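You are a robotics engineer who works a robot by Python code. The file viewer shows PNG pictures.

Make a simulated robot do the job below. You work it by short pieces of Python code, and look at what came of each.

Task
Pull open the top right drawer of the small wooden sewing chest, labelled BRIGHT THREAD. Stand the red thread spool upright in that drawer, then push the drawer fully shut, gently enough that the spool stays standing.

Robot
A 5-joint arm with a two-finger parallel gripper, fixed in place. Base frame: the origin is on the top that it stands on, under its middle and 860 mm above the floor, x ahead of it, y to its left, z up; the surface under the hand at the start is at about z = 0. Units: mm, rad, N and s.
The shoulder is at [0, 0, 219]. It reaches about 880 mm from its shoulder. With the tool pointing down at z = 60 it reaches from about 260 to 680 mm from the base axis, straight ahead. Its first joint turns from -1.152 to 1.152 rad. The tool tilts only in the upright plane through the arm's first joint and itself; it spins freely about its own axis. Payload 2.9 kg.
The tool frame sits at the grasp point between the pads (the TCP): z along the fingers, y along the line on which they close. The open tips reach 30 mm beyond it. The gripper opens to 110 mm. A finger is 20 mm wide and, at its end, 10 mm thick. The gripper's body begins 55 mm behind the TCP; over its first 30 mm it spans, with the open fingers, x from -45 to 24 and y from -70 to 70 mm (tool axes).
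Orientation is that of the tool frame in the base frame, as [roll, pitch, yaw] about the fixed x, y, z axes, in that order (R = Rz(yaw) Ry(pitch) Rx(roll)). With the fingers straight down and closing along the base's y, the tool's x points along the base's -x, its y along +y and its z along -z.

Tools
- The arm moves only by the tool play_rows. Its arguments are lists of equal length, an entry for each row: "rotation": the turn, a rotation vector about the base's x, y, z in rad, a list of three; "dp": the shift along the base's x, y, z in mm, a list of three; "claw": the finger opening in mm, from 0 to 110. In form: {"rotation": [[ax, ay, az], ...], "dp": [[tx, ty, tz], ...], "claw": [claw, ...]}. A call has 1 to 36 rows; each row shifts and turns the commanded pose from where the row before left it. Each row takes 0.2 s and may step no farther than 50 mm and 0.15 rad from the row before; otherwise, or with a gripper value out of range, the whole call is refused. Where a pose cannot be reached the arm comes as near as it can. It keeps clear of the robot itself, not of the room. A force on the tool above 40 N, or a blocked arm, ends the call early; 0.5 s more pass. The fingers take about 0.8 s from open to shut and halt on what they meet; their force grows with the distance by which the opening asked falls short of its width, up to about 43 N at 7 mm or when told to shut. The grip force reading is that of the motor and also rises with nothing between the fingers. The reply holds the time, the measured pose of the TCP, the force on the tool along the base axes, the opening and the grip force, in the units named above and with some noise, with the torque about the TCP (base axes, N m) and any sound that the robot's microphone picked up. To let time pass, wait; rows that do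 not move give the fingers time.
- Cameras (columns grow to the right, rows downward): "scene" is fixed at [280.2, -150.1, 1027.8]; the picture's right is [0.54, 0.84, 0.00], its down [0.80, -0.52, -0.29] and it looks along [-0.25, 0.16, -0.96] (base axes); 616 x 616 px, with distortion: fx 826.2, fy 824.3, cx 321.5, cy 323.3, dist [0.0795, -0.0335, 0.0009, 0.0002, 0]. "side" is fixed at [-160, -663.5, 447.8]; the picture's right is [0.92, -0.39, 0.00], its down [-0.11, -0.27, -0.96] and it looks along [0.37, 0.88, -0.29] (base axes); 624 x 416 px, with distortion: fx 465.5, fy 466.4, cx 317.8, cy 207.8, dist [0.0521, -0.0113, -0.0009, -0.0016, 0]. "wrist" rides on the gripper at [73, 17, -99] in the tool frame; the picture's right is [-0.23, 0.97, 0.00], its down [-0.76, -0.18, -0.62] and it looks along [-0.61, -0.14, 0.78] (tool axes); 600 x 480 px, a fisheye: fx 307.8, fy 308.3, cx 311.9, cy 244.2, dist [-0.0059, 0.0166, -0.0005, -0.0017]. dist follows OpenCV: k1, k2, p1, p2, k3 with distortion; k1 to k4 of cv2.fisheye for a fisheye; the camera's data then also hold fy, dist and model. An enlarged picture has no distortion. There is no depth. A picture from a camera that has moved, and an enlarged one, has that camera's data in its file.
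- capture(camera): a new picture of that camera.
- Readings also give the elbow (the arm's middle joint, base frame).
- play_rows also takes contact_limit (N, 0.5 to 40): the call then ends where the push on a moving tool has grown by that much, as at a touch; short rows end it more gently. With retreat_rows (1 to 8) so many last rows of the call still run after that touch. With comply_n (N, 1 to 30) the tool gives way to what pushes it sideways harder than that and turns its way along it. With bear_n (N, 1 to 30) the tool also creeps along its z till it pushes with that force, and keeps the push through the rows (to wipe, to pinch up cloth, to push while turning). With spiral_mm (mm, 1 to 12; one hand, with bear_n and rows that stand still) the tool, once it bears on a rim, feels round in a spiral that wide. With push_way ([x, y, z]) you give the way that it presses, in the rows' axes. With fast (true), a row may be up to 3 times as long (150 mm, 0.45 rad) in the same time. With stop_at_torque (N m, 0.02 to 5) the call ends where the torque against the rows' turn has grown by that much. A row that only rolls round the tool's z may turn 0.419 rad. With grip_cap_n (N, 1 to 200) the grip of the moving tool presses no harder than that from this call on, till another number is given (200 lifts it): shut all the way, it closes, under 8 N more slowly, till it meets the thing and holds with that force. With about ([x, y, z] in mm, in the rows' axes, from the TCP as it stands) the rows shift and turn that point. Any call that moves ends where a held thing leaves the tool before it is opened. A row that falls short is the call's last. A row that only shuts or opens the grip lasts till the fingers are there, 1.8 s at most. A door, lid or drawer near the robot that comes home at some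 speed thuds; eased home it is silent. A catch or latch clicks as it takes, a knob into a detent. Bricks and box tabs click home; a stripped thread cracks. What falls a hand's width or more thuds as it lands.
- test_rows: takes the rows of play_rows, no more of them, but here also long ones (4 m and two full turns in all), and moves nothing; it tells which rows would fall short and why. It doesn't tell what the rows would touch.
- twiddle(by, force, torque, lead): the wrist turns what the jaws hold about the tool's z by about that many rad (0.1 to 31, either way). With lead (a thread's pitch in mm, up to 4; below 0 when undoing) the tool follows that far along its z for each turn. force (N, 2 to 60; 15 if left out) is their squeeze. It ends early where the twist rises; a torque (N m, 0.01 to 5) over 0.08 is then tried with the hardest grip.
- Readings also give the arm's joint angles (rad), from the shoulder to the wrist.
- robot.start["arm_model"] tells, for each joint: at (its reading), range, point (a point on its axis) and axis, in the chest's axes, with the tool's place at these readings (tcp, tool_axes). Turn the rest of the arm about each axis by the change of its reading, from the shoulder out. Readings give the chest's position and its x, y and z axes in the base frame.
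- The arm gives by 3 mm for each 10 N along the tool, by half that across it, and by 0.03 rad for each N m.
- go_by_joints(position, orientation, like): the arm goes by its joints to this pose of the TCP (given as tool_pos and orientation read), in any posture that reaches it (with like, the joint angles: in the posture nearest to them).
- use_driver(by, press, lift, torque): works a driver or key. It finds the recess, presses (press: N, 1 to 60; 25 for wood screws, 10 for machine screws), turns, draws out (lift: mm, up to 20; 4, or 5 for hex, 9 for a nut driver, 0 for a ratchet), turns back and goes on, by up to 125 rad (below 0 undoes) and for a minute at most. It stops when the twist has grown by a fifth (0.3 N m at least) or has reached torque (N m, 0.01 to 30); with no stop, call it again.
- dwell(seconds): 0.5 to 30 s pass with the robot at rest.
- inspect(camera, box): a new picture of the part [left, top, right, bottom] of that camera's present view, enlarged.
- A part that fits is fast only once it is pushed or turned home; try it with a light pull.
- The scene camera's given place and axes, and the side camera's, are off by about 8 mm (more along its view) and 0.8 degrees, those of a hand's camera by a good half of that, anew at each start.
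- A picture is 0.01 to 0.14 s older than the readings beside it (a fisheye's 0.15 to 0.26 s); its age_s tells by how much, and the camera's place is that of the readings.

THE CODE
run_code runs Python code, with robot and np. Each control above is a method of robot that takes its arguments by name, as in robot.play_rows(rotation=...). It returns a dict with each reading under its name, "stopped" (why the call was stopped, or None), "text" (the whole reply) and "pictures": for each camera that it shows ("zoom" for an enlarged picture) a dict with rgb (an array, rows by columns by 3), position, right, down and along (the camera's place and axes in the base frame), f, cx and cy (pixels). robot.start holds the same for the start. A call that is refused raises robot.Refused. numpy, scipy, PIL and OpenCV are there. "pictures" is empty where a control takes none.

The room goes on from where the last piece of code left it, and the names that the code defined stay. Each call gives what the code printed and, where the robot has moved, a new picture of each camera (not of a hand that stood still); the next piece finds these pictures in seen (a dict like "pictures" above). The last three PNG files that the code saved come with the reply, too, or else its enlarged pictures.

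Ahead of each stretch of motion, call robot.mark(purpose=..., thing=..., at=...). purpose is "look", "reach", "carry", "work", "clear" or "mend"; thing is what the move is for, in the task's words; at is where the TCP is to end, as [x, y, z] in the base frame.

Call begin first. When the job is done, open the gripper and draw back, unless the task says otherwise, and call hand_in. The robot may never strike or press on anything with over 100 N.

Request:
begin()

```text
The code runs in /workdir/runs/start0.
time_s: 0.0
tool_pos: [379.1, 80.0, 469.7]
orientation: [-3.141, 0.001, -3.141]
force: [-0.4, 0.1, 0.4]
torque: [0.0, 0.06, -0.02]
grip_width: 110.0
grasp_force: 0.2
joint angles: [-0.208, 0.113, 0.0, 1.19, 0.0, 1.836, 0.208]
elbow: [67.7, 15.5, 550.5]
chest position: [-0.6, -1.1, 219.5]
chest axes: [[1.0, 0.0, 0.0], [0.0, 1.0, 0.0], [0.0, 0.0, 1.0]]
at 0 s; pictures: scene, wrist, side
```

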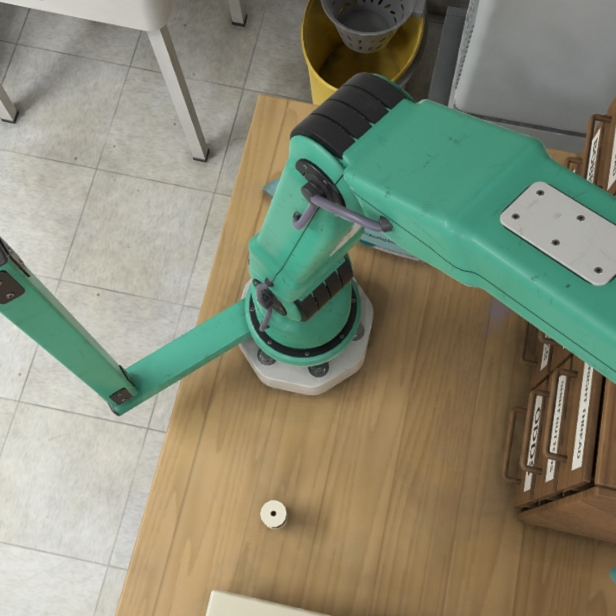

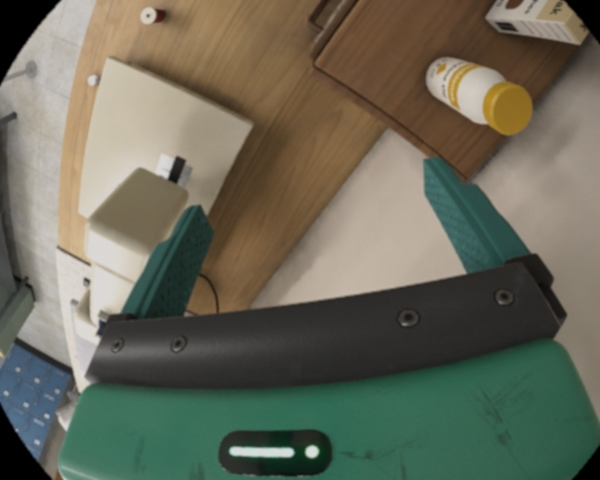

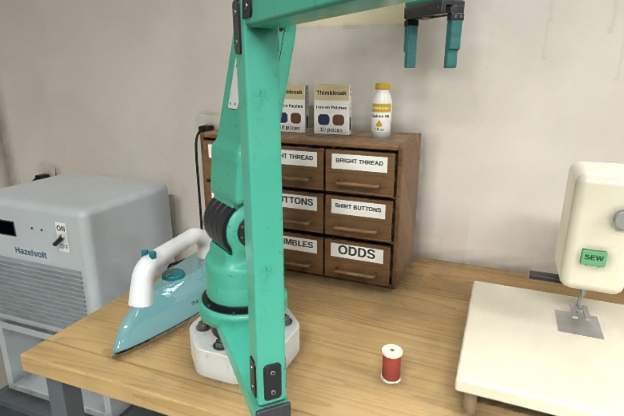

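```python
print(robot.start.keys())
print(robot.start['arm_model'])
for k,p in robot.start['pictures'].items():
    print(k,{a:b for a,b in p.items() if a!='rgb'})
from PIL import Image
r=robot.inspect(camera='side',box=[270,110,450,300]); z1=r['pictures']['zoom']; print({a:b for a,b in z1.items() if a!='rgb'}, z1['rgb'].shape)
r=robot.inspect(camera='scene',box=[460,340,616,550]); z2=r['pictures']['zoom']; print({a:b for a,b in z2.items() if a!='rgb'}, z2['rgb'].shape)
r=robot.inspect(camera='side',box=[350,325,430,400]); z3=r['pictures']['zoom']
```

```text
dict_keys(['stopped', 'text', 'time_s', 'tool_pos', 'orientation', 'force', 'torque', 'grip_width', 'grasp_force', 'joint angles', 'elbow', 'chest position', 'chest axes', 'pictures', 'arm_model'])
{'at': [-0.20769, 0.11397, 0.0, 1.19101, 0.0, 1.83661, 0.20769], 'range': [[-1.11701, 1.11701], [-1.46608, 2.05949], [0.0, 0.0], [0.03491, 2.56563], [0.0, 0.0], [-1.8675, 2.16421], [-3.00197, 3.00197]], 'point': [[0.0, 0.0, -119.0], [0.0, 0.0, 0.0], [11.4, 2.4, 101.3], [66.1, 13.9, 334.5], [161.4, 34.0, 391.1], [379.7, 80.0, 451.9], [379.7, 80.0, 385.9]], 'axis': [[0.0, 0.0, -1.0], [-0.2063, 0.9785, 0.0], [0.0, 0.0, 0.0], [-0.2063, 0.9785, 0.0], [0.0, 0.0, 0.0], [-0.2063, 0.9785, 0.0], [0.0, 0.0, -1.0]], 'slides': [False, False, False, False, False, False, False], 'tcp': [379.7, 80.0, 250.9], 'tool_axes': [[-1.0, -0.0001, 0.0], [-0.0001, 1.0, 0.0], [0.0, 0.0, -1.0]]}
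scene {'position': array([ 280.2, -150.1, 1027.8]), 'right': array([0.5417, 0.8406, 0.    ]), 'down': array([ 0.8034, -0.5177, -0.2941]), 'along': array([-0.2472,  0.1593, -0.9558]), 'f': 826.2, 'cx': 321.5, 'cy': 323.3, 'fy': 824.3, 'dist': array([ 0.0795, -0.0335,  0.0009,  0.0002,  0.    ]), 'model': 'radial', 'age_s': 0.08}
wrist {'position': array([306.1,  97.5, 567.4]), 'right': array([2.255e-01, 9.743e-01, 2.000e-04]), 'down': array([ 0.7614, -0.1763,  0.6239]), 'along': array([ 0.6078, -0.1405, -0.7816]), 'f': 307.8, 'cx': 311.9, 'cy': 244.2, 'fy': 308.3, 'dist': array([-0.0059,  0.0166, -0.0005, -0.0017]), 'model': 'fisheye', 'age_s': 0.214}
side {'position': array([-160. , -663.5,  447.8]), 'right': array([ 0.9224, -0.3863,  0.    ]), 'down': array([-0.1126, -0.2688, -0.9566]), 'along': array([ 0.3695,  0.8823, -0.2914]), 'f': 465.5, 'cx': 317.8, 'cy': 207.8, 'fy': 466.4, 'dist': array([ 0.0521, -0.0113, -0.0009, -0.0016,  0.    ]), 'model': 'radial', 'age_s': 0.047}
{'position': array([-160. , -663.5,  447.8]), 'right': array([ 0.9224, -0.3863,  0.    ]), 'down': array([-0.1126, -0.2688, -0.9566]), 'along': array([ 0.3695,  0.8823, -0.2914]), 'f': 1018.1, 'cx': 220.0, 'cy': 212.7, 'age_s': 0.047} (414, 624, 3)
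{'position': array([ 280.2, -150.1, 1027.8]), 'right': array([0.5417, 0.8406, 0.    ]), 'down': array([ 0.8034, -0.5177, -0.2941]), 'along': array([-0.2472,  0.1593, -0.9558]), 'f': 2437.1, 'cx': -324.9, 'cy': -48.7, 'age_s': 0.08} (616, 616, 3)
at 0 s; pictures: 002_zoom.png, 003_zoom.png, 004_zoom.png
```

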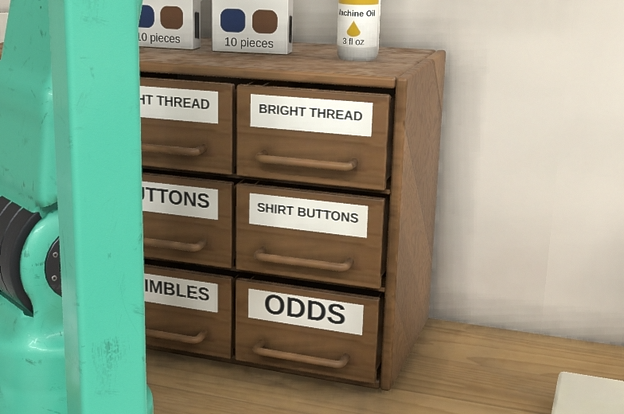

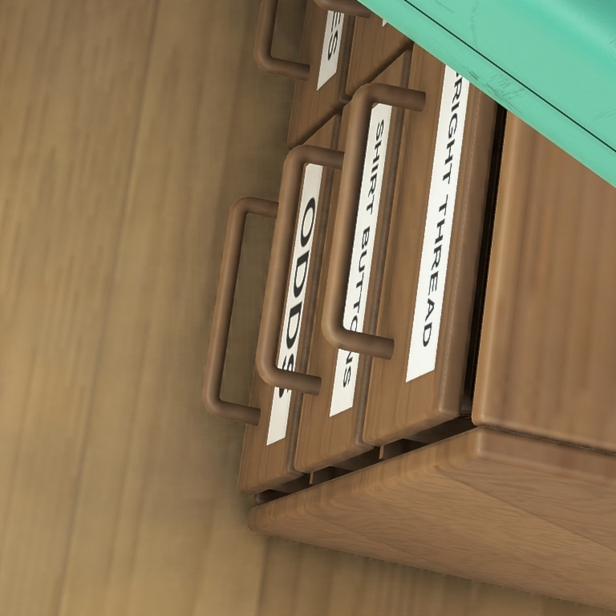

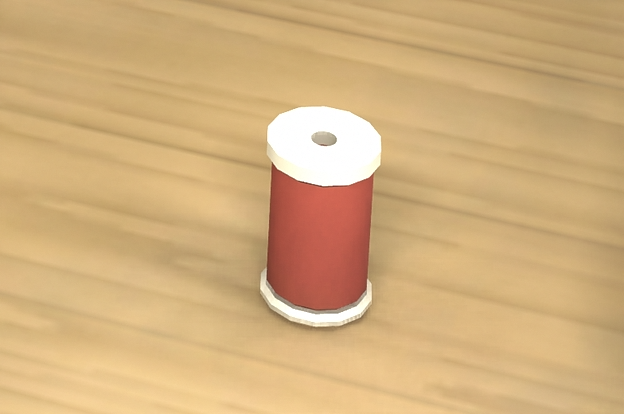

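```python
import cv2
from scipy.spatial.transform import Rotation as Ro
def axes(p): return np.array([p['right'],p['down'],p['along']]).T
def ray(p,u,v):
    fx=p['f']; fy=p.get('fy',fx)
    K=np.array([[fx,0,p['cx']],[0,fy,p['cy']],[0,0,1]])
    pt=np.array([[[u,v]]],float)
    if p.get('model')=='fisheye': n=cv2.fisheye.undistortPoints(pt,K,np.array(p['dist']))[0,0]
    elif 'dist' in p: n=cv2.undistortPoints(pt,K,np.array(p['dist']))[0,0]
    else: n=[(u-p['cx'])/fx,(v-p['cy'])/fy]
    d=axes(p)@np.array([n[0],n[1],1]); return np.array(p['position'],float),d/np.linalg.norm(d)
def proj(p,X):
    X=np.atleast_2d(np.array(X,float))
    c=(X-p['position'])@axes(p)
    fx=p['f']; fy=p.get('fy',fx)
    K=np.array([[fx,0,p['cx']],[0,fy,p['cy']],[0,0,1]])
    if p.get('model')=='fisheye': return cv2.fisheye.projectPoints(c[None],np.zeros(3),np.zeros(3),K,np.array(p['dist']))[0][0]
    return cv2.projectPoints(c,np.zeros(3),np.zeros(3),K,np.array(p.get('dist',np.zeros(5))))[0][:,0]
def tri(*rays):
    A=np.zeros((3,3));b=np.zeros(3)
    for o,d in rays:
        M=np.eye(3)-np.outer(d,d);A+=M;b+=M@o
    X=np.linalg.solve(A,b)
    return X.round(1),[round(float(np.linalg.norm(np.cross(X-o,d))),1) for o,d in rays]
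def onz(r,z):
    o,d=r; return (o+d*(z-o[2])/d[2]).round(1)
S=robot.start['pictures']
print('handle R corner',tri(ray(z1,350,166),ray(z2,333,338)))
print('handle L corner',tri(ray(z1,259,158),ray(z2,364,92)))
print('handle2 R',tri(ray(z1,345,267),ray(z2,267,378)))
print('handle2 L',tri(ray(z1,258,256),ray(z2,295,153)))
print('handle3 R',tri(ray(z1,340,365),ray(z2,212,408)))
print('handle3 L',tri(ray(z1,255,350),ray(z2,238,204)))
print('label BR',tri(ray(z1,371,137),ray(z2,407,381)))
print('label TR',tri(ray(z1,373,103),ray(z2,435,372)))
print('chest top FR',tri(ray(z1,407,80),ray(z2,478,452)))
print('chest bot FR',tri(ray(z1,388,392),ray(z2,252,530)))
print('spool top',tri(ray(z3,323.5,138.5),ray(S['scene'],273.5,513.5),ray(S['wrist'],148,15)))
r=robot.inspect(camera='scene',box=[240,480,310,550]); z4=r['pictures']['zoom']
r=robot.inspect(camera='side',box=[320,140,410,205]); z5=r['pictures']['zoom']
Image.fromarray(S['wrist']['rgb']).resize((1200,960),Image.LANCZOS).save('w0.png')
Image.fromarray(z4['rgb']).save('z4.png');Image.fromarray(z5['rgb']).save('z5.png')
```

```text
handle R corner (array([294.3,  99.3, 221.9]), [8.7, 8.7])
handle L corner (array([232.9, 159.2, 220.9]), [8.9, 8.9])
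handle2 R (array([294.5,  99.7, 125.9]), [9.7, 9.7])
handle2 L (array([232.9, 158.8, 125.5]), [9.0, 9.0])
handle3 R (array([294.3, 100.7,  26.8]), [10.1, 10.1])
handle3 L (array([232.2, 159.2,  28.2]), [10.1, 10.1])
label BR (array([317.4, 103.7, 245.5]), [8.7, 8.7])
label TR (array([317.8, 103. , 276.4]), [9.0, 9.0])
chest top FR (array([343.1,  91.6, 297.4]), [7.8, 7.8])
chest bot FR (array([344.6,  93.5,  -7.8]), [10.0, 10.0])
spool top (array([ 180.1, -153.5,   43.5]), [6.5, 10.5, 4.3])
at 0 s; pictures: w0.png, z4.png, z5.png
```

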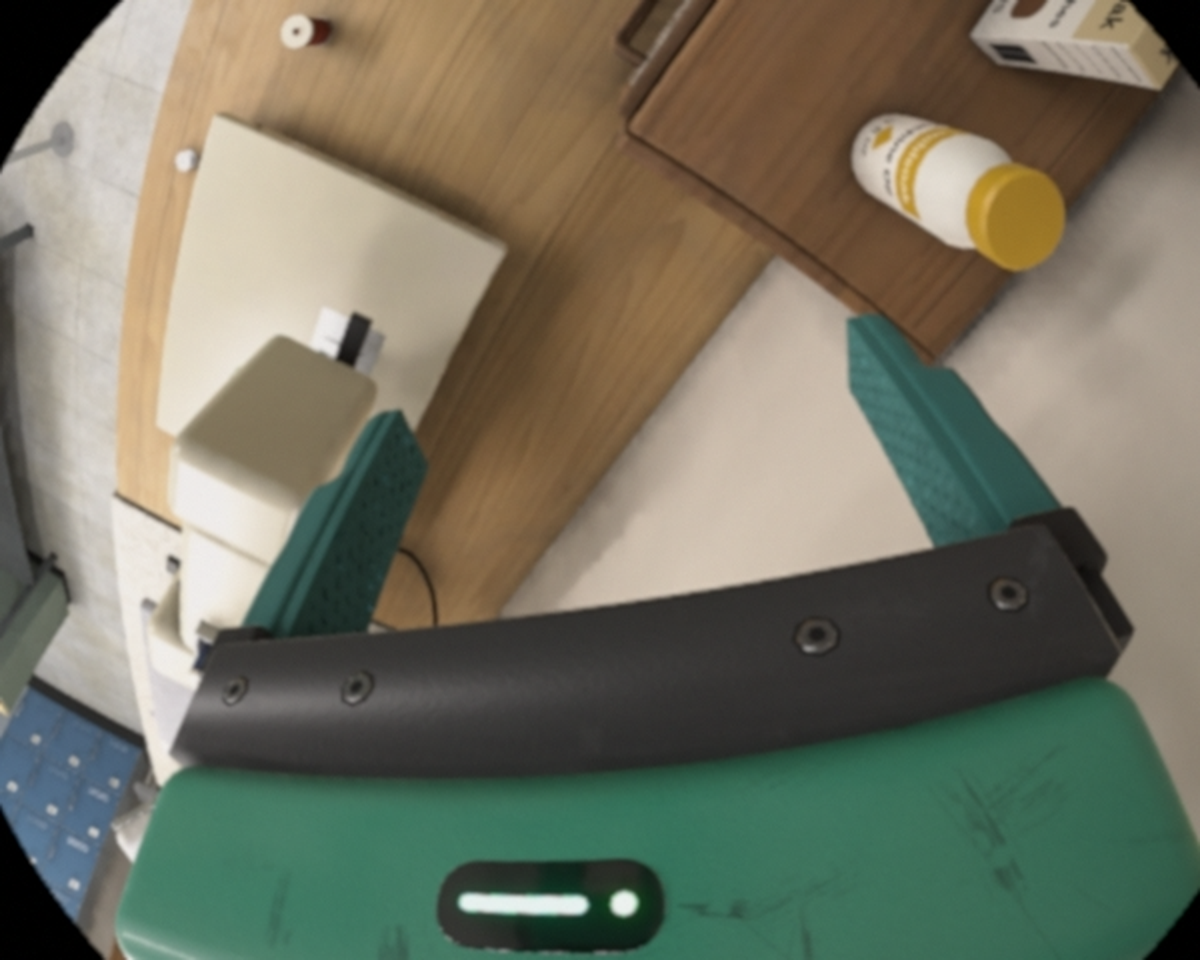

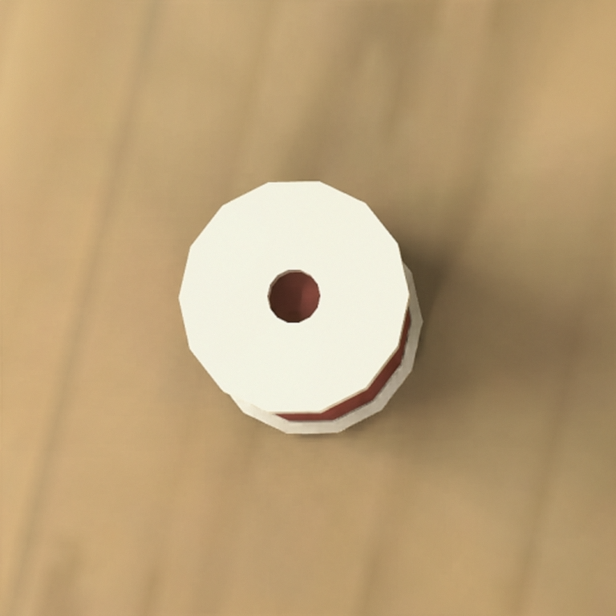

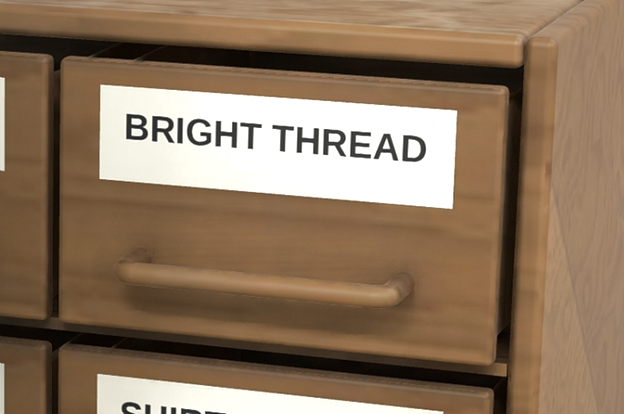

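```python
def zoom(cam,box,name=None):
    p=robot.inspect(camera=cam,box=box)['pictures']['zoom']; p['cam']=cam
    if name: Image.fromarray(p['rgb']).save(name)
    return p
z6=zoom('side',[385,0,490,75],'z6.png')
z7=zoom('scene',[230,260,385,405],'z7.png')
z8=zoom('side',[175,280,315,390],'z8.png')
```

```text
at 0 s; pictures: z6.png, z7.png, z8.png
```

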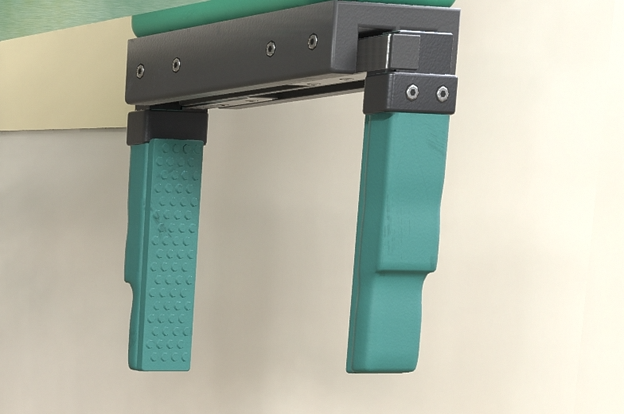

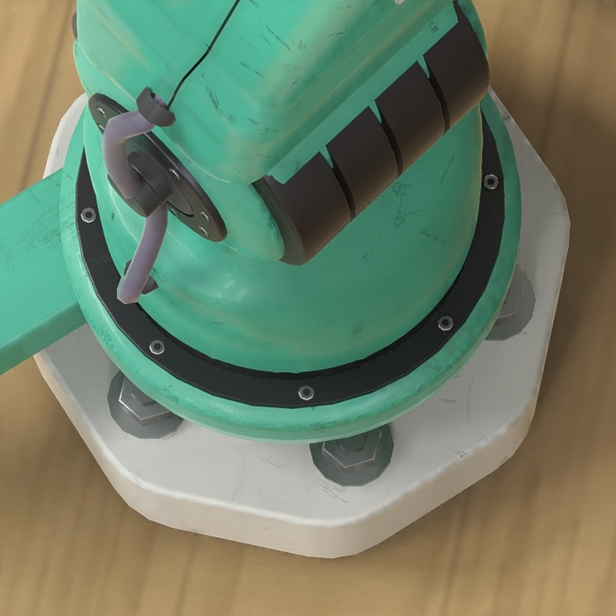

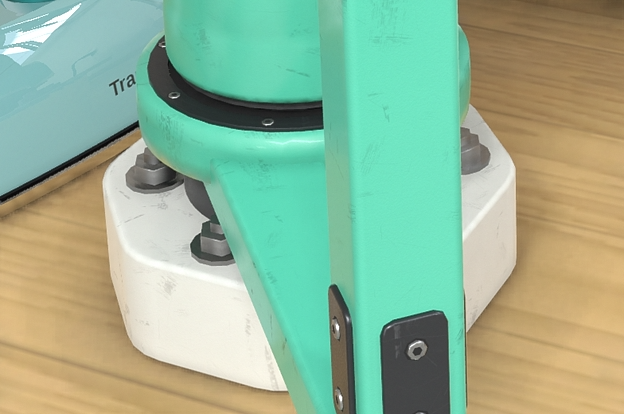

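```python
from scipy.optimize import least_squares
for p,c in ((z1,'side'),(z2,'scene'),(z3,'side'),(z4,'scene'),(z5,'side')): p['cam']=c
for c in S: S[c]['cam']=c
CAM={'scene':np.zeros(6),'side':np.zeros(6),'wrist':np.zeros(6)}
def corr(p,e=None):
    e=CAM[p['cam']] if e is None else e
    A=axes(p); q=dict(p); q['position']=np.array(p['position'])+A@e[:3]
    B=A@Ro.from_rotvec(e[3:]).as_matrix(); q['right'],q['down'],q['along']=B.T
    return q
print(tri(ray(z7,88,215),ray(z8,268,122)),tri(ray(z7,88,215),ray(z8,174,96)))
print([onz(ray(z7,*uv),100) for uv in [(88,215),(157,347),(306.5,393),(446,323.5),(491,182)]])
print([onz(ray(z8,*uv),100) for uv in [(163,44.5),(174,96),(268,122)]])
print(proj(z6,[[369.1,25,439.7],[389.1,15,439.7],[369.1,135,439.7],[389.1,135,439.7],[369.1,145,439.7]]))
print(proj(S['wrist'],[[369.1,25,439.7],[389.1,25,439.7],[369.1,15,439.7],[369.1,135,439.7],[389.1,135,439.7],[369.1,145,439.7]])*2+.5)
z9=zoom('side',[440,260,624,416],'z9.png')
z10=zoom('scene',[190,560,270,616],'z10.png')
z11=zoom('wrist',[270,0,390,100],'z11.png')
```

```text
(array([-28.9, -50.9,  96.3]), [9.1, 9.1]) (array([-45.5, -45.9, 103.7]), [27.9, 27.9])
[array([-18.8, -54.8, 100. ]), array([ 26.9, -59. , 100. ]), array([ 62.5, -29.6, 100. ]), array([ 66.9,  16.2, 100. ]), array([ 37.4,  51.5, 100. ])]
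[array([-63.5,  32.8, 100. ]), array([-67.2, -14. , 100. ]), array([-37.1, -49. , 100. ])]
[[366.18125417 381.3825689 ]
 [439.74315498 381.42943099]
 [166.29811582 378.44266985]
 [214.89916905 378.24286632]
 [150.23830031 378.20646065]]
[[401.54600931 414.11908275]
 [431.6602625  475.17833766]
 [369.07008255 422.63557452]
 [843.41070303 323.10062708]
 [846.56448047 395.83403649]
 [882.95169251 317.16552358]]
at 0 s; pictures: z9.png, z10.png, z11.png
```

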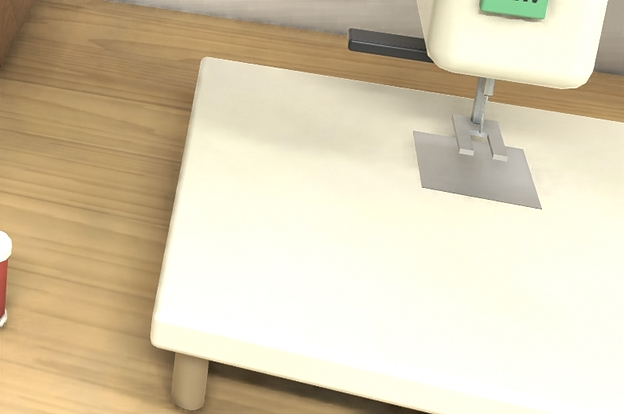

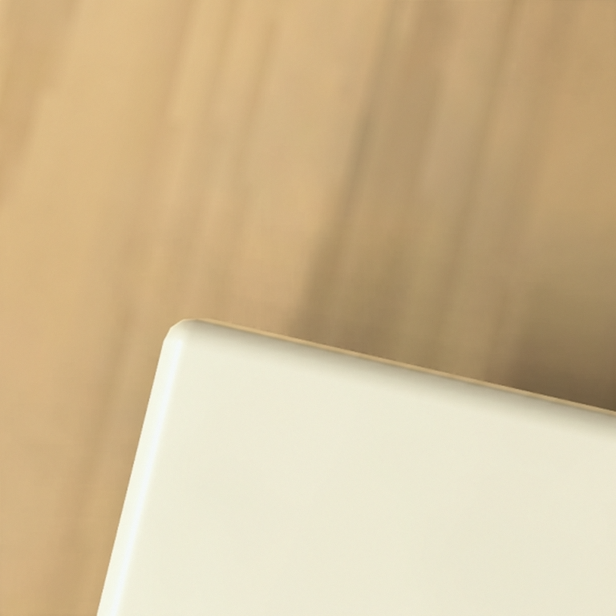

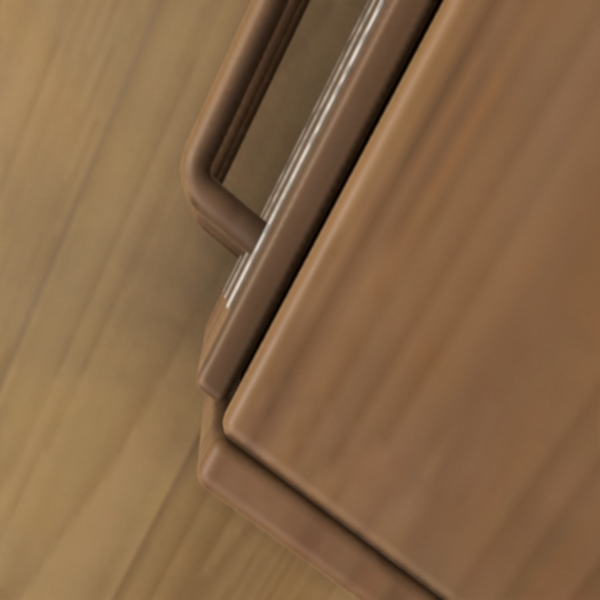

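```python
W0=S['wrist']
def h(u,v): return ((u-.5)/2,(v-.5)/2)
known=[(z6,(346,372),(369.1,25,439.7),1),(z6,(417,371),(389.1,15,439.7),1),(z6,(141,371),(369.1,135,439.7),1),(z6,(190,370),(389.1,135,439.7),1),
       (W0,h(401,409),(369.1,25,439.7),1),(W0,h(429,465),(389.1,25,439.7),1),(W0,h(847,317),(369.1,135,439.7),1),(W0,h(849,386),(389.1,135,439.7),1)]
free={'h1R':[(z5,(395,295)),(z2,(333,338)),(z11,(198,180))],
 'h1L':[(z5,(126,272)),(z2,(364,94))],
 'h2R':[(z1,(345,267)),(z2,(267,376))],'h2L':[(z1,(258,256)),(z2,(295,155))],
 'h3R':[(z1,(340,365)),(z2,(212,406))],'h3L':[(z1,(256,350)),(z2,(239,206))],
 'lBR':[(z5,(453,209)),(z2,(407,381))],'lTR':[(z5,(457,110.5)),(z2,(435,372)),(z11,(229,307))],
 'l2BR':[(z1,(366,238)),(z2,(330,416))],'l3BR':[(z1,(362,335)),(z2,(267,445))],
 'topR':[(z5,(526,37)),(z2,(474,424)),(z11,(225,433))],
 'sideR':[(z5,(553,39)),(z2,(473,456)),(z11,(200,481))],
 'botR':[(z1,(388,392)),(z2,(250,530))],
 'spool':[(z3,(323.5,138.5)),(z4,(293.5,296)),(W0,h(297,31))],
 'sew':[(z9,(153,320)),(z10,(176,322)),(W0,h(219,113))],
 'sew2':[(z9,(203,58)),(W0,h(507,248))],
 'backR':[(z1,(444,51)),(W0,h(932,365))],
}
ring=[(z7,uv,i) for i,uv in enumerate([(88,215),(157,347),(306.5,393),(446,323.5),(491,182)])]+[(z8,uv,i-2) for i,uv in enumerate([(163,44.5),(174,96),(268,122)])]
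def fit(extra=None):
    names=list(free)
    x0=np.concatenate([np.zeros(18),[60,100,-2.05]]+[tri(*[ray(p,*uv) for p,uv in free[n]])[0] for n in names])
    def perp(p,uv,X,E):
        q=corr(p,E[p['cam']]); o,d=ray(q,*uv); v=X-o; v=v-d*(v@d); return v
    def res(x,show=False):
        E={c:x[6*i:6*i+6] for i,c in enumerate(CAM)}; r=[]
        for c in CAM:
            k=.55 if c=='wrist' else 1
            r+=list(E[c]/np.array([5,5,9,.01,.01,.01])/k)
        P={n:x[21+3*i:24+3*i] for i,n in enumerate(names)}
        for p,uv,X,s in known:
            v=perp(p,uv,np.array(X),E); r+=list(v/s)
            if show: print('known',p['cam'],v.round(1))
        for p,uv,i in ring:
            a=x[20]+i*np.pi/4; r+=list(perp(p,uv,np.array([x[18]*np.cos(a),x[18]*np.sin(a),x[19]]),E)/1.)
        for n in names:
            vs=[perp(p,uv,P[n],E) for p,uv in free[n]]
            for v,(p,uv) in zip(vs,free[n]): r+=list(v/(2 if n in('sew','sew2','backR','botR') else .8))
            if show: print(n,P[n].round(1),[round(float(np.linalg.norm(v)),1) for v in vs])
        r+=[P['botR'][2]/1.5,(P['h1R'][2]-P['h1L'][2])/1,(P['sew'][2]-P['sew2'][2])/2,(P['backR'][2]-P['sideR'][2])/2]
        r+=list((P['lBR']-P['l3BR'])[:2]/1)+list((P['h1R']-P['h3R'])[:2]/1)
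        if extra: r+=list(extra(P))
        return np.array(r)
    s=least_squares(res,x0,x_scale='jac'); res(s.x,True)
    for i,c in enumerate(CAM): CAM[c]=s.x[6*i:6*i+6]; print(c,CAM[c].round(4))
    print(s.x[18:21],s.cost)
    return {n:s.x[21+3*i:24+3*i] for i,n in enumerate(names)}
P=fit()
def cray(p,u,v): return ray(corr(p),u,v)
```

```text
known side [-0.8  0.6 -0.1]
known side [-0.   0.  -0.4]
known side [ 0.4 -0.2  0.3]
known side [ 0.4 -0.2 -0. ]
known wrist [-0.6  0.3 -0.5]
known wrist [0.8 0.5 0.2]
known wrist [-0.3 -0.2 -0.2]
known wrist [ 0.6 -0.1  0.4]
h1R [292.3  95.7 223.1] [1.5, 0.3, 0.5]
h1L [232.  154.5 222.9] [0.2, 0.2]
h2R [291.7  95.8 128.8] [0.1, 0.1]
h2L [231.6 153.9 128.7] [0.2, 0.2]
h3R [291.3  96.2  31.4] [0.5, 0.2]
h3L [231.2 154.   33. ] [0.1, 0.1]
lBR [315.   99.5 247. ] [0.2, 0.3]
lTR [315.2  98.6 277.4] [0.6, 0.8, 0.7]
l2BR [314.7  99.6 152.4] [0.1, 0.1]
l3BR [314.8  99.3  56.6] [0.2, 0.3]
topR [333.4  92.5 299.1] [0.1, 0.6, 0.5]
sideR [340.   86.3 299. ] [0.9, 0.3, 0.7]
botR [339.9  87.2  -0.5] [1.2, 0.7]
spool [ 180.1 -155.3   46.9] [0.3, 0.3, 0.0]
sew [ 214.5 -253.5   54.8] [0.4, 1.0, 1.3]
sew2 [430.4 -36.7  55.8] [1.8, 1.2]
backR [473.3 223.5 298.5] [1.0, 1.0]
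scene [-3.1280e-01 -2.6523e+00  4.7394e+00  6.1000e-03 -3.4000e-03 -1.7000e-03]
side [ 3.9410e+00  1.6082e+00  7.9541e+00  6.0000e-04  6.5000e-03 -7.0000e-04]
wrist [ 0.4908  1.2033  1.0299 -0.004  -0.0042 -0.0044]
[ 60.02924802 100.71679867  -2.05331098] 12.440002236855454
at 0 s; pictures: none, as the robot has not moved
```

```python
th=np.radians(45.8); N=np.array([np.cos(th),np.sin(th),0]); B=np.array([-np.sin(th),np.cos(th),0]); Z=np.array([0,0,1.])
def C(X): X=np.array(X); return np.array([X@N,X@B,X[2]]).round(1)
def Wd(n,b,z): return n*N+b*B+z*Z
def onn(r,n):
    o,d=r; return o+d*(n-o@N)/(d@N)
for k in P: print(k,C(P[k]))
print('bar edges wrist',[C(onz(cray(z11,*uv),223)) for uv in [(212,80),(246,80),(251,0),(284,0)]])
print('label wrist',[C(onz(cray(z11,*uv),277)) for uv in [(229,307),(383,0)]])
print('bar edges scene',[C(onz(cray(z2,*uv),223)) for uv in [(338,200),(361,200),(325,300),(348,300)]])
print('post ends scene',[C(onz(cray(z2,*uv),223)) for uv in [(392,349),(424,101)]])
print('drawer front corners',[C(onn(cray(z5,*uv),291)) for uv in [(61,59),(507,88),(496,365),(58,320)]])
print('bottle',C(onz(cray(z1,359,55),300)),onz(cray(z1,359,55),300),'box',C(onz(cray(z1,290,54),300)),C(onz(cray(z1,212,51),300)))
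print('bottle top',tri(cray(S['side'],383,84),cray(W0,*h(1020,218))))
# motion helpers
def Rtool(p,t,s):
    az=np.arctan2(p[1],p[0]); r=np.array([np.cos(az),np.sin(az),0]); l=np.array([-np.sin(az),np.cos(az),0])
    z=r*np.sin(t)-Z*np.cos(t); x=np.cross(l,z)
    return np.array([x,l,z]).T@Ro.from_rotvec([0,0,s]).as_matrix()
def spin_for(p,t,axis,perp,near):
    from scipy.optimize import brentq
    return brentq(lambda s:Rtool(p,t,s)[:,axis]@perp,near-.9,near+.9)
def meas(r): return np.array(r['tool_pos']),Ro.from_euler('xyz',r['orientation']).as_matrix()
cmd={'p':np.array(robot.start['tool_pos']),'t':0.,'s':0.2077,'w':110.}; cmd['R']=Rtool(cmd['p'],0,cmd['s'])
print(cmd['R'].round(3))
def rows(way):
    p,R=cmd['p'],cmd['R']; out={'rotation':[],'dp':[],'claw':[]}
    for q,t,s,w in way:
        R2=Rtool(q,t,s); out['rotation'].append(Ro.from_matrix(R2@R.T).as_rotvec().tolist()); out['dp'].append((q-p).tolist()); out['claw'].append(float(w)); p,R=q,R2
    return out
def play(way,**k):
    global last
    last=robot.play_rows(**rows(way),**k); q,t,s,w=way[-1]
    cmd.update(p=np.array(q),t=t,s=s,w=w,R=Rtool(q,t,s)); print(last['text']); print('cmd',cmd['p'].round(1),'meas chest frame',C(last['tool_pos']),'stopped',last['stopped']); return last
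def test(way):
    R=rows(way); print('max step',np.linalg.norm(R['dp'],axis=1).max().round(1),np.linalg.norm(R['rotation'],axis=1).max().round(3)); print(robot.test_rows(**R)['text'])
def ss(u): u=np.clip(u,0,1); return u*u*(3-2*u)
def bez(pts,u):
    pts=[np.array(p,float) for p in pts]
    while len(pts)>1: pts=[a*(1-u)+b*u for a,b in zip(pts,pts[1:])]
    return pts[0]
```

```text
h1R [ 272.4 -142.9  223.1]
h1L [272.5 -58.6 222.9]
h2R [ 272.  -142.4  128.8]
h2L [271.8 -58.7 128.7]
h3R [ 272.1 -141.8   31.4]
h3L [271.6 -58.4  33. ]
lBR [ 291.  -156.5  247. ]
lTR [ 290.4 -157.2  277.4]
l2BR [ 290.8 -156.2  152.4]
l3BR [ 290.7 -156.5   56.6]
topR [ 298.7 -174.5  299.1]
sideR [ 298.9 -183.6  299. ]
botR [ 299.5 -182.9   -0.5]
spool [  14.3 -237.4   46.9]
sew [ -32.2 -330.6   54.8]
sew2 [ 273.8 -334.1   55.8]
backR [ 490.2 -183.5  298.5]
bar edges wrist [array([ 266.6, -126.6,  223. ]), array([ 273. , -122.6,  223. ]), array([ 267.3, -111.6,  223. ]), array([ 273.4, -108. ,  223. ])]
label wrist [array([ 289.8, -157.4,  277. ]), array([ 290.4, -105.7,  277. ])]
bar edges scene [array([268.2, -96.5, 223. ]), array([275.7, -94.9, 223. ]), array([ 268.1, -130.7,  223. ]), array([ 275.5, -129.2,  223. ])]
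post ends scene [array([ 291.5, -142.4,  223. ]), array([292.5, -56.8, 223. ])]
drawer front corners [array([291. , -29.9, 284.5]), array([ 291. , -171.2,  285. ]), array([ 291. , -172.3,  199.5]), array([291. , -29.6, 199.9])]
bottle [ 416.2 -112.7  300. ] [370.9 219.8 300. ] box [397.1 -47.  300. ] [387.6  33.1 300. ]
bottle top (array([359.5, 202.5, 407.6]), [0.6, 0.6])
[[-1. -0.  0.]
 [-0.  1.  0.]
 [ 0.  0. -1.]]
at 0 s; pictures: none, as the robot has not moved
```

```python
bar=Wd(271,-101,223); T=np.radians(11)
g=bar+22*Z
for i in range(3):
    sg=spin_for(g,T,1,B,1.2); Rg=Rtool(g,T,sg); g=bar-22*Rg[:,2]
pre=g-32*Rg[:,2]-4*N
print(g,pre,sg,Rg.round(3))
p0=cmd['p']; n=16
sp=spin_for(pre,T,1,B,1.2)
ctrl=[p0,p0+np.array([-85,10,-25]),pre-115*Rg[:,2]-10*N,pre]
way=[(bez(ctrl,ss(u)),T*ss(u/.85),cmd['s']+(sp-cmd['s'])*ss(u/.8),110-90*ss(u/.55)) for u in np.arange(1,n+1)/n]
for q,t,s,w in way:
    R=Rtool(q,t,s); print(C(q),round(w),'outer tip',C(q+R@[0,w/2+10,30]),'body',C(q+R@[-45,70,-55]))
test(way)
e=g-115*N
test([(g,T,sg,20),(e,T,spin_for(e,T,1,B,1.2),20)])
```

```text
[257.54643571 122.07117126 244.59579804] [249.24027925 116.5883608  276.00786791] 1.220074874202373 [[-0.707  0.686  0.172]
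 [ 0.704  0.705  0.082]
 [-0.066  0.179 -0.982]]
[ 319.9 -213.7  468.8] 107 outer tip [ 366.1 -170.3  438.9] body [ 401.6 -198.3  524. ]
[ 315.  -207.3  466.3] 98 outer tip [ 359.9 -168.8  436.5] body [ 396.8 -195.1  522. ]
[ 307.5 -197.5  462. ] 86 outer tip [ 350.1 -165.8  432.4] body [ 389.3 -190.1  518.5]
[ 298.2 -185.1  455.6] 71 outer tip [ 337.4 -161.   426.4] body [ 379.5 -183.7  513.4]
[ 287.7 -171.   447. ] 56 outer tip [ 322.7 -154.2  418.2] body [ 367.7 -176.4  506.3]
[ 277.  -156.2  435.9] 42 outer tip [ 307.5 -145.6  407.5] body [ 354.9 -168.7  496.9]
[ 267.  -141.7  422.1] 30 outer tip [ 293.4 -135.7  394. ] body [ 342.  -161.1  485. ]
[ 258.5 -128.4  405.8] 22 outer tip [ 282.2 -125.5  378. ] body [ 330.  -154.3  470.4]
[ 252.1 -117.   387.2] 20 outer tip [ 275.6 -116.   359.9] body [ 319.8 -148.6  453.3]
[ 248.3 -108.2  366.9] 20 outer tip [ 272.4 -108.6  340. ] body [ 312.3 -144.4  434.3]
[ 247.1 -102.   345.7] 20 outer tip [ 271.6 -103.5  319.3] body [ 308.  -141.6  414. ]
[248.1 -98.4 324.8] 20 outer tip [ 273.  -100.6  298.8] body [ 307.  -139.9  393.9]
[250.7 -96.9 305.8] 20 outer tip [275.7 -99.1 279.9] body [ 309.  -138.5  375.2]
[253.8 -96.8 290.2] 20 outer tip [278.8 -98.9 264.4] body [ 312.2 -138.1  359.7]
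[256.3 -97.2 279.8] 20 outer tip [281.4 -99.2 253.9] body [ 314.8 -138.4  349.3]
[257.3 -97.4 276. ] 20 outer tip [282.4 -99.4 250.1] body [ 315.9 -138.6  345.5]
max step 22.7 0.095
every row is in reach
max step 259.3 0.8
every row is in reach
at 0 s; pictures: scene, wrist, side
```

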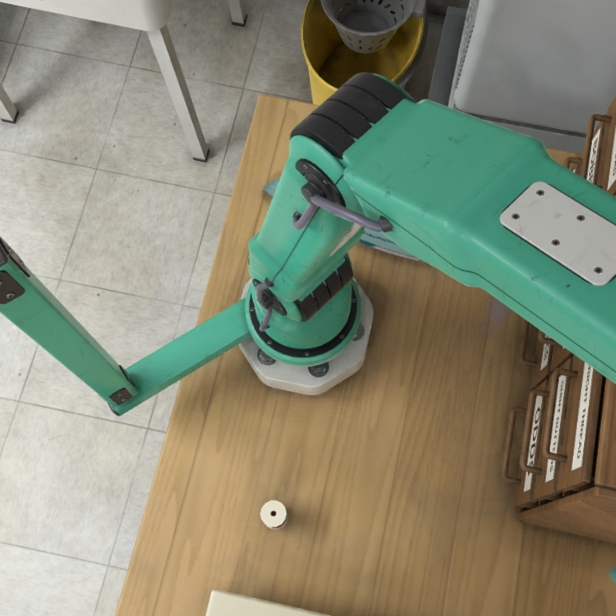

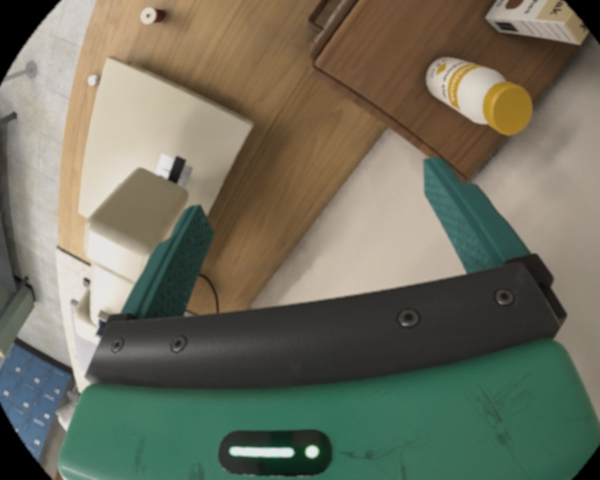

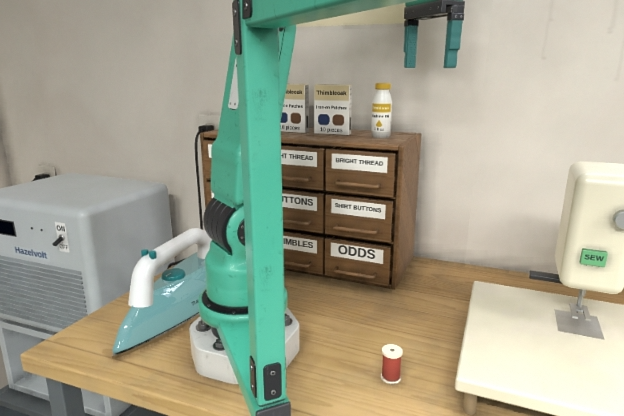

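```python
robot.mark(purpose='reach',thing='handle of the BRIGHT THREAD drawer',at=g.round(1).tolist())
r=play(way)
p,R=meas(r); print(Ro.from_matrix(R@cmd['R'].T).as_rotvec())
a1=zoom('side',[305,90,425,200],'a1.png')
a2=zoom('wrist',[220,130,400,290],'a2.png')
```

```text
time_s: 3.7
tool_pos: [249.7, 116.8, 276.7]
orientation: [2.964, 0.065, 2.358]
force: [0.2, 0.2, 0.0]
torque: [0.02, 0.0, 0.0]
grip_width: 18.9
grasp_force: 0.2
joint angles: [-0.435, -0.37, 0.0, 2.243, 0.0, 1.08, 1.213]
elbow: [-85.6, -42.6, 545.5]
joints allow a turn about the tool's z of: [1.745, -4.189]
chest position: [-0.6, -1.1, 219.5]
chest axes: [[1.0, 0.0, 0.0], [0.0, 1.0, 0.0], [0.0, 0.0, 1.0]]
cmd [249.2 116.6 276. ] meas chest frame [257.8 -97.6 276.7] stopped None
[-0.00080628  0.00292432 -0.00022269]
at 4 s; pictures: scene, wrist, side, a1.png, a2.png
```

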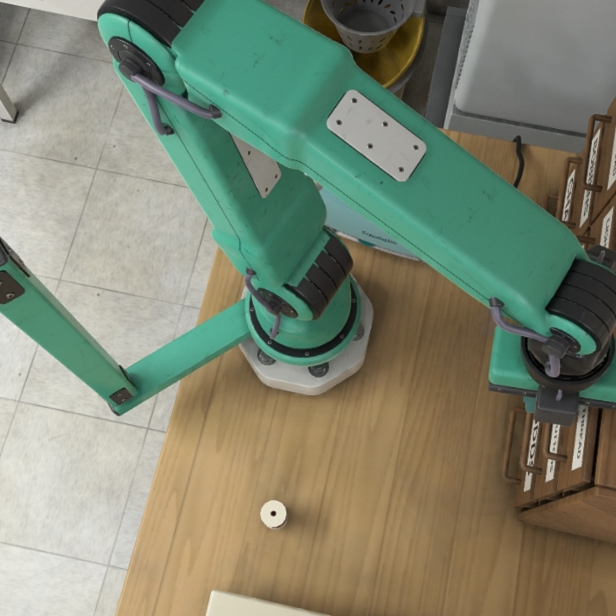

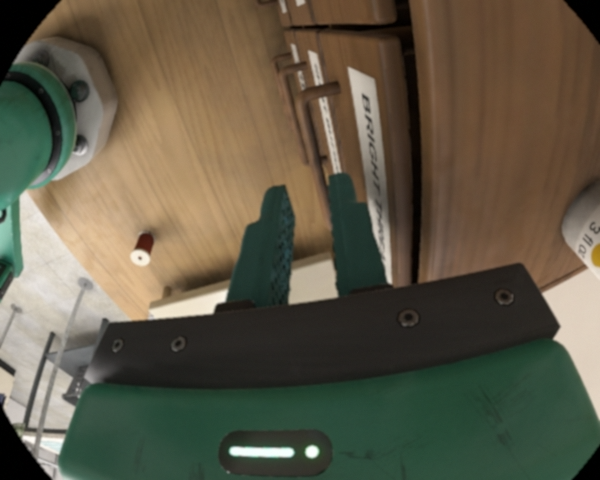

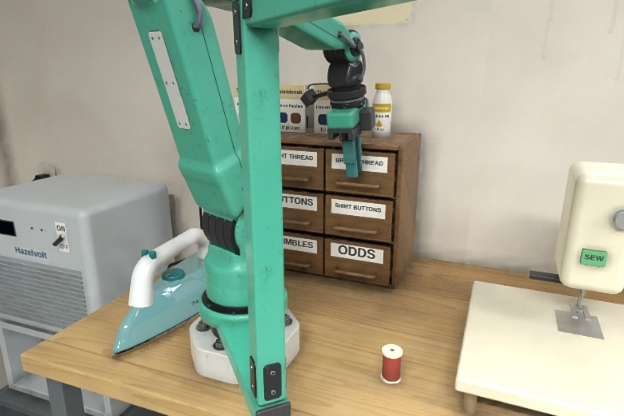

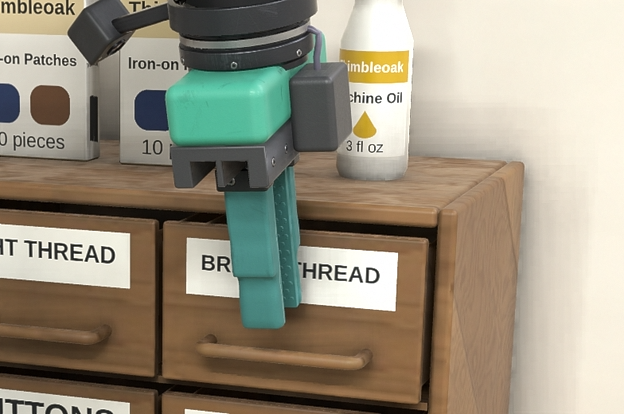

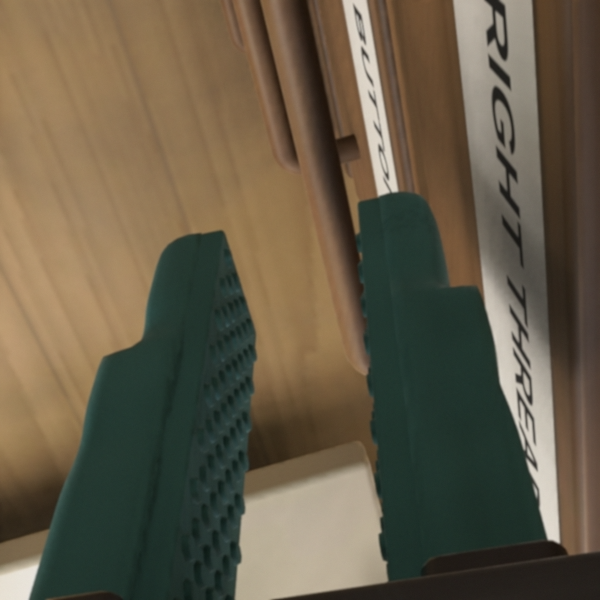

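```python
W1=seen['wrist']; W1['cam']='wrist'
print('bar edges',[C(onz(cray(a2,*uv),223)) for uv in [(260,0),(306,0),(305,200),(346,200)]])
print('label lower edge',[C(onz(cray(a2,*uv),247)) for uv in [(453,0),(481,270)]])
print('label upper edge',[C(onz(cray(a2,*uv),277.4)) for uv in [(533,0),(547,300),(560,530)]])
w=last['grip_width']
print('tips predicted',proj(corr(a2),[p+R@v for v in ([10,w/2,30],[10,w/2+10,30],[10,-w/2,30],[-10,-w/2,30],[10,-w/2-10,30])]).round())
print('tips side',proj(corr(a1),[p+R@v for v in ([10,-w/2-10,30],[-10,-w/2-10,30],[-10,w/2+10,30])]).round())
def onplane(r,X,nrm):
    o,d=r; return o+d*((X-o)@nrm)/(d@nrm)
for uv in [(358,202),(430,196),(448,287),(477,287),(223,231),(165,243),(105,356)]:
    print(uv,((onplane(cray(a2,*uv),p+10*R[:,0],R[:,0])-p)@R).round(1))
print('h1L',C(tri(cray(W1,304,96),cray(z5,126,272),cray(z2,364,94))[0]),tri(cray(W1,304,96),cray(z5,126,272),cray(z2,364,94))[1])
print('labelTL',C(tri(cray(W1,374.5,78),cray(z5,100,85))[0]),'BL',C(tri(cray(W1,347,66),cray(z5,99,179))[0]))
print('spool',tri(cray(W1,140,257),cray(z3,323.5,138.5),cray(z4,293.5,296)))
```

```text
bar edges [array([267.9, -68.4, 223. ]), array([274.7, -70.3, 223. ]), array([ 266.9, -102.6,  223. ]), array([ 273.8, -104.9,  223. ])]
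label lower edge [array([290.8, -67.8, 247. ]), array([ 290. , -110.4,  247. ])]
label upper edge [array([290.9, -58.6, 277.4]), array([290. , -95.8, 277.4]), array([ 289.4, -140.8,  277.4])]
tips predicted [[353. 192.]
 [422. 177.]
 [227. 218.]
 [262. 329.]
 [163. 232.]]
tips side [[242. 327.]
 [280. 328.]
 [302. 299.]]
(358, 202) [10.  10.  26.4]
(430, 196) [10.  20.  23.7]
(448, 287) [10.  19.9 -0.3]
(477, 287) [10.  23.1 -1.5]
(223, 231) [10.  -9.8 26.2]
(165, 243) [ 10.  -18.6  26.2]
(105, 356) [ 10. -23.  -1.]
h1L [273.1 -58.6 222.6] [0.6, 0.1, 0.6]
labelTL [290.7 -43.7 277.5] BL [290.5 -43.9 247.6]
spool (array([ 180. , -154.7,   45.9]), [1.0, 0.7, 0.8])
at 4 s; pictures: none, as the robot has not moved
```

```python
def line(q,n,w=None,t=None,sf=None):
    p0=cmd['p'].copy(); out=[]
    for u in np.arange(1,n+1)/n:
        x=p0+(q-p0)*ss(u); tt=cmd['t'] if t is None else cmd['t']+(t-cmd['t'])*ss(u)
        out.append((x,tt,sf(x,tt) if sf else cmd['s'],cmd['w'] if w is None else w))
    return out
sbar=lambda x,t: spin_for(x,t,1,B,1.2)
g2=cmd['p']+33*Rg[:,2]-1.3*N
robot.mark(purpose='reach',thing='handle of the BRIGHT THREAD drawer',at=g2.round(1).tolist())
r=play(line(g2,5,sf=sbar),contact_limit=8)
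if not r['stopped'] and np.linalg.norm(r['force'])<4:
    r=play([(cmd['p'],cmd['t'],cmd['s'],0)],grip_cap_n=25)
a1=zoom('side',[305,100,425,210],'a1.png')
a2=zoom('wrist',[220,90,420,290],'a2.png')
```

```text
time_s: 5.7
tool_pos: [253.4, 119.3, 243.9]
orientation: [2.964, 0.065, 2.358]
force: [-0.8, -0.4, -0.6]
torque: [0.01, -0.02, 0.0]
grip_width: 18.9
grasp_force: 0.1
joint angles: [-0.438, -0.323, 0.0, 2.306, 0.0, 0.969, 1.215]
elbow: [-71.2, -34.1, 547.9]
joints allow a turn about the tool's z of: [1.745, -4.189]
chest position: [-0.6, -1.1, 219.5]
chest axes: [[1.0, 0.0, 0.0], [0.0, 1.0, 0.0], [0.0, 0.0, 1.0]]
cmd [254.  118.4 243.6] meas chest frame [262.2 -98.5 243.9] stopped None
time_s: 6.7
tool_pos: [254.2, 117.9, 243.5]
orientation: [2.965, 0.066, 2.355]
force: [-0.8, 1.1, 1.0]
mean force: [-0.21, 0.36, 0.26]
torque: [-0.02, -0.01, -0.15]
grip_width: 6.4
grasp_force: 28.1
joint angles: [-0.436, -0.325, 0.0, 2.306, 0.0, 0.972, 1.218]
elbow: [-71.2, -34.1, 547.9]
joints allow a turn about the tool's z of: [1.745, -4.189]
chest position: [-0.6, -1.1, 219.5]
chest axes: [[1.0, 0.0, 0.0], [0.0, 1.0, 0.0], [0.0, 0.0, 1.0]]
cmd [254.  118.4 243.6] meas chest frame [ 261.7 -100.   243.5] stopped None
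at 7 s; pictures: scene, wrist, side, a1.png, a2.png
```

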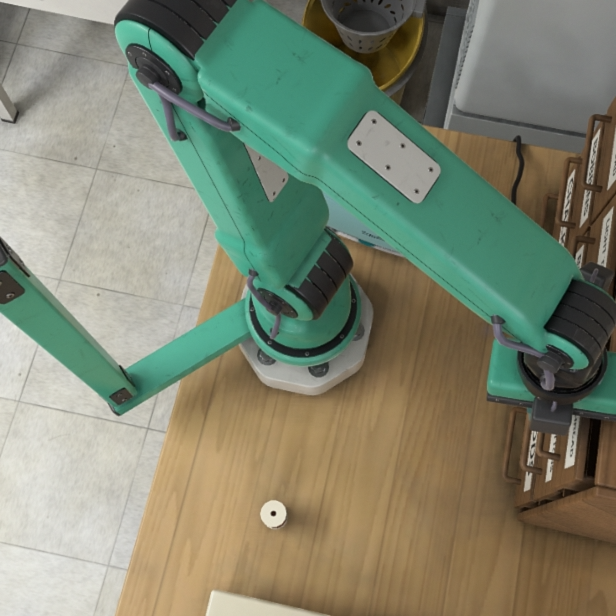

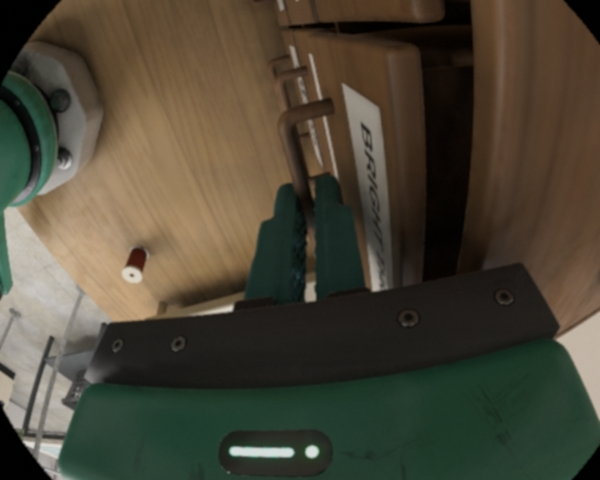

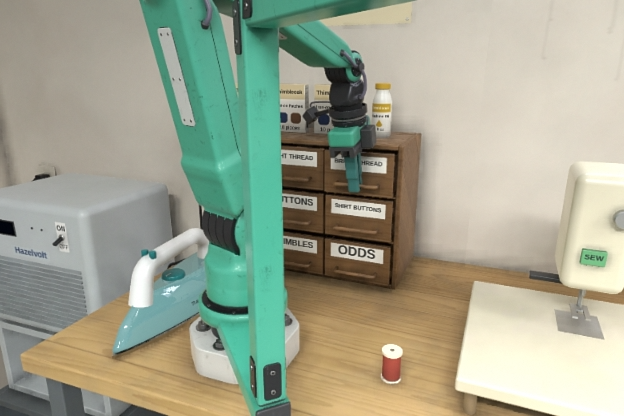

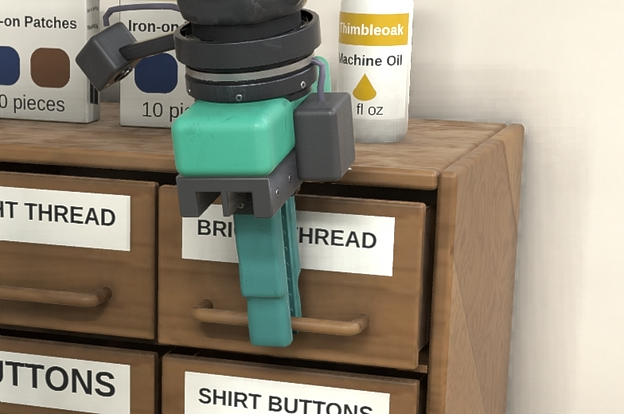

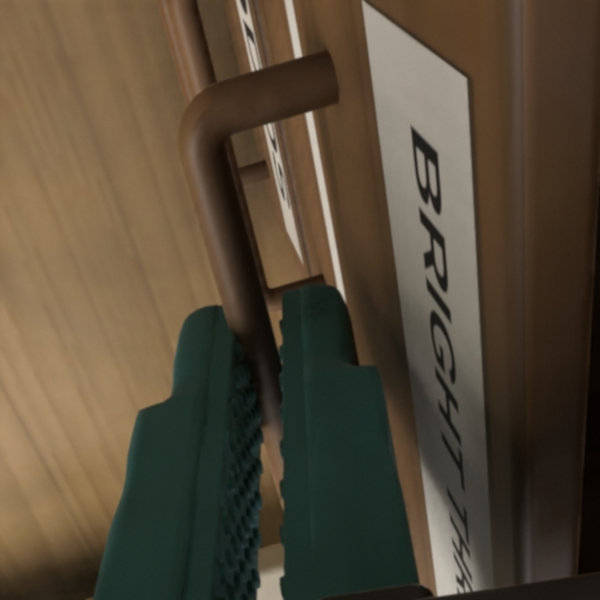

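```python
e=cmd['p']-105*N
robot.mark(purpose='work',thing='BRIGHT THREAD drawer (pull open)',at=e.round(1).tolist())
def trap(q,n,sf=None,ramp=3):
    v=np.minimum(1,np.minimum(np.arange(1,n+1),np.arange(n,0,-1))/ramp); u=np.cumsum(v)/v.sum(); p0=cmd['p'].copy()
    return [(p0+(q-p0)*k,cmd['t'],sf(p0+(q-p0)*k,cmd['t']) if sf else cmd['s'],cmd['w']) for k in u]
r=play(trap(e,24,sbar),contact_limit=15)
a1=zoom('side',[270,100,425,240],'a1.png')
a3=zoom('scene',[410,330,616,536],'a3.png')
```

```text
time_s: 11.9
tool_pos: [180.4, 46.3, 244.6]
orientation: [2.979, 0.096, 2.345]
force: [-2.0, 1.9, 0.6]
torque: [0.23, 0.1, -0.12]
grip_width: 6.4
grasp_force: 28.0
joint angles: [-0.251, -0.661, 0.0, 2.505, 0.0, 1.11, 1.038]
elbow: [-180.7, -42.2, 503.4]
joints allow a turn about the tool's z of: [1.92, -4.014]
chest position: [-0.6, -1.1, 219.5]
chest axes: [[1.0, 0.0, 0.0], [0.0, 1.0, 0.0], [0.0, 0.0, 1.0]]
cmd [180.8  43.1 243.6] meas chest frame [159.  -97.1 244.6] stopped None
at 12 s; pictures: scene, wrist, side, a1.png, a3.png
```

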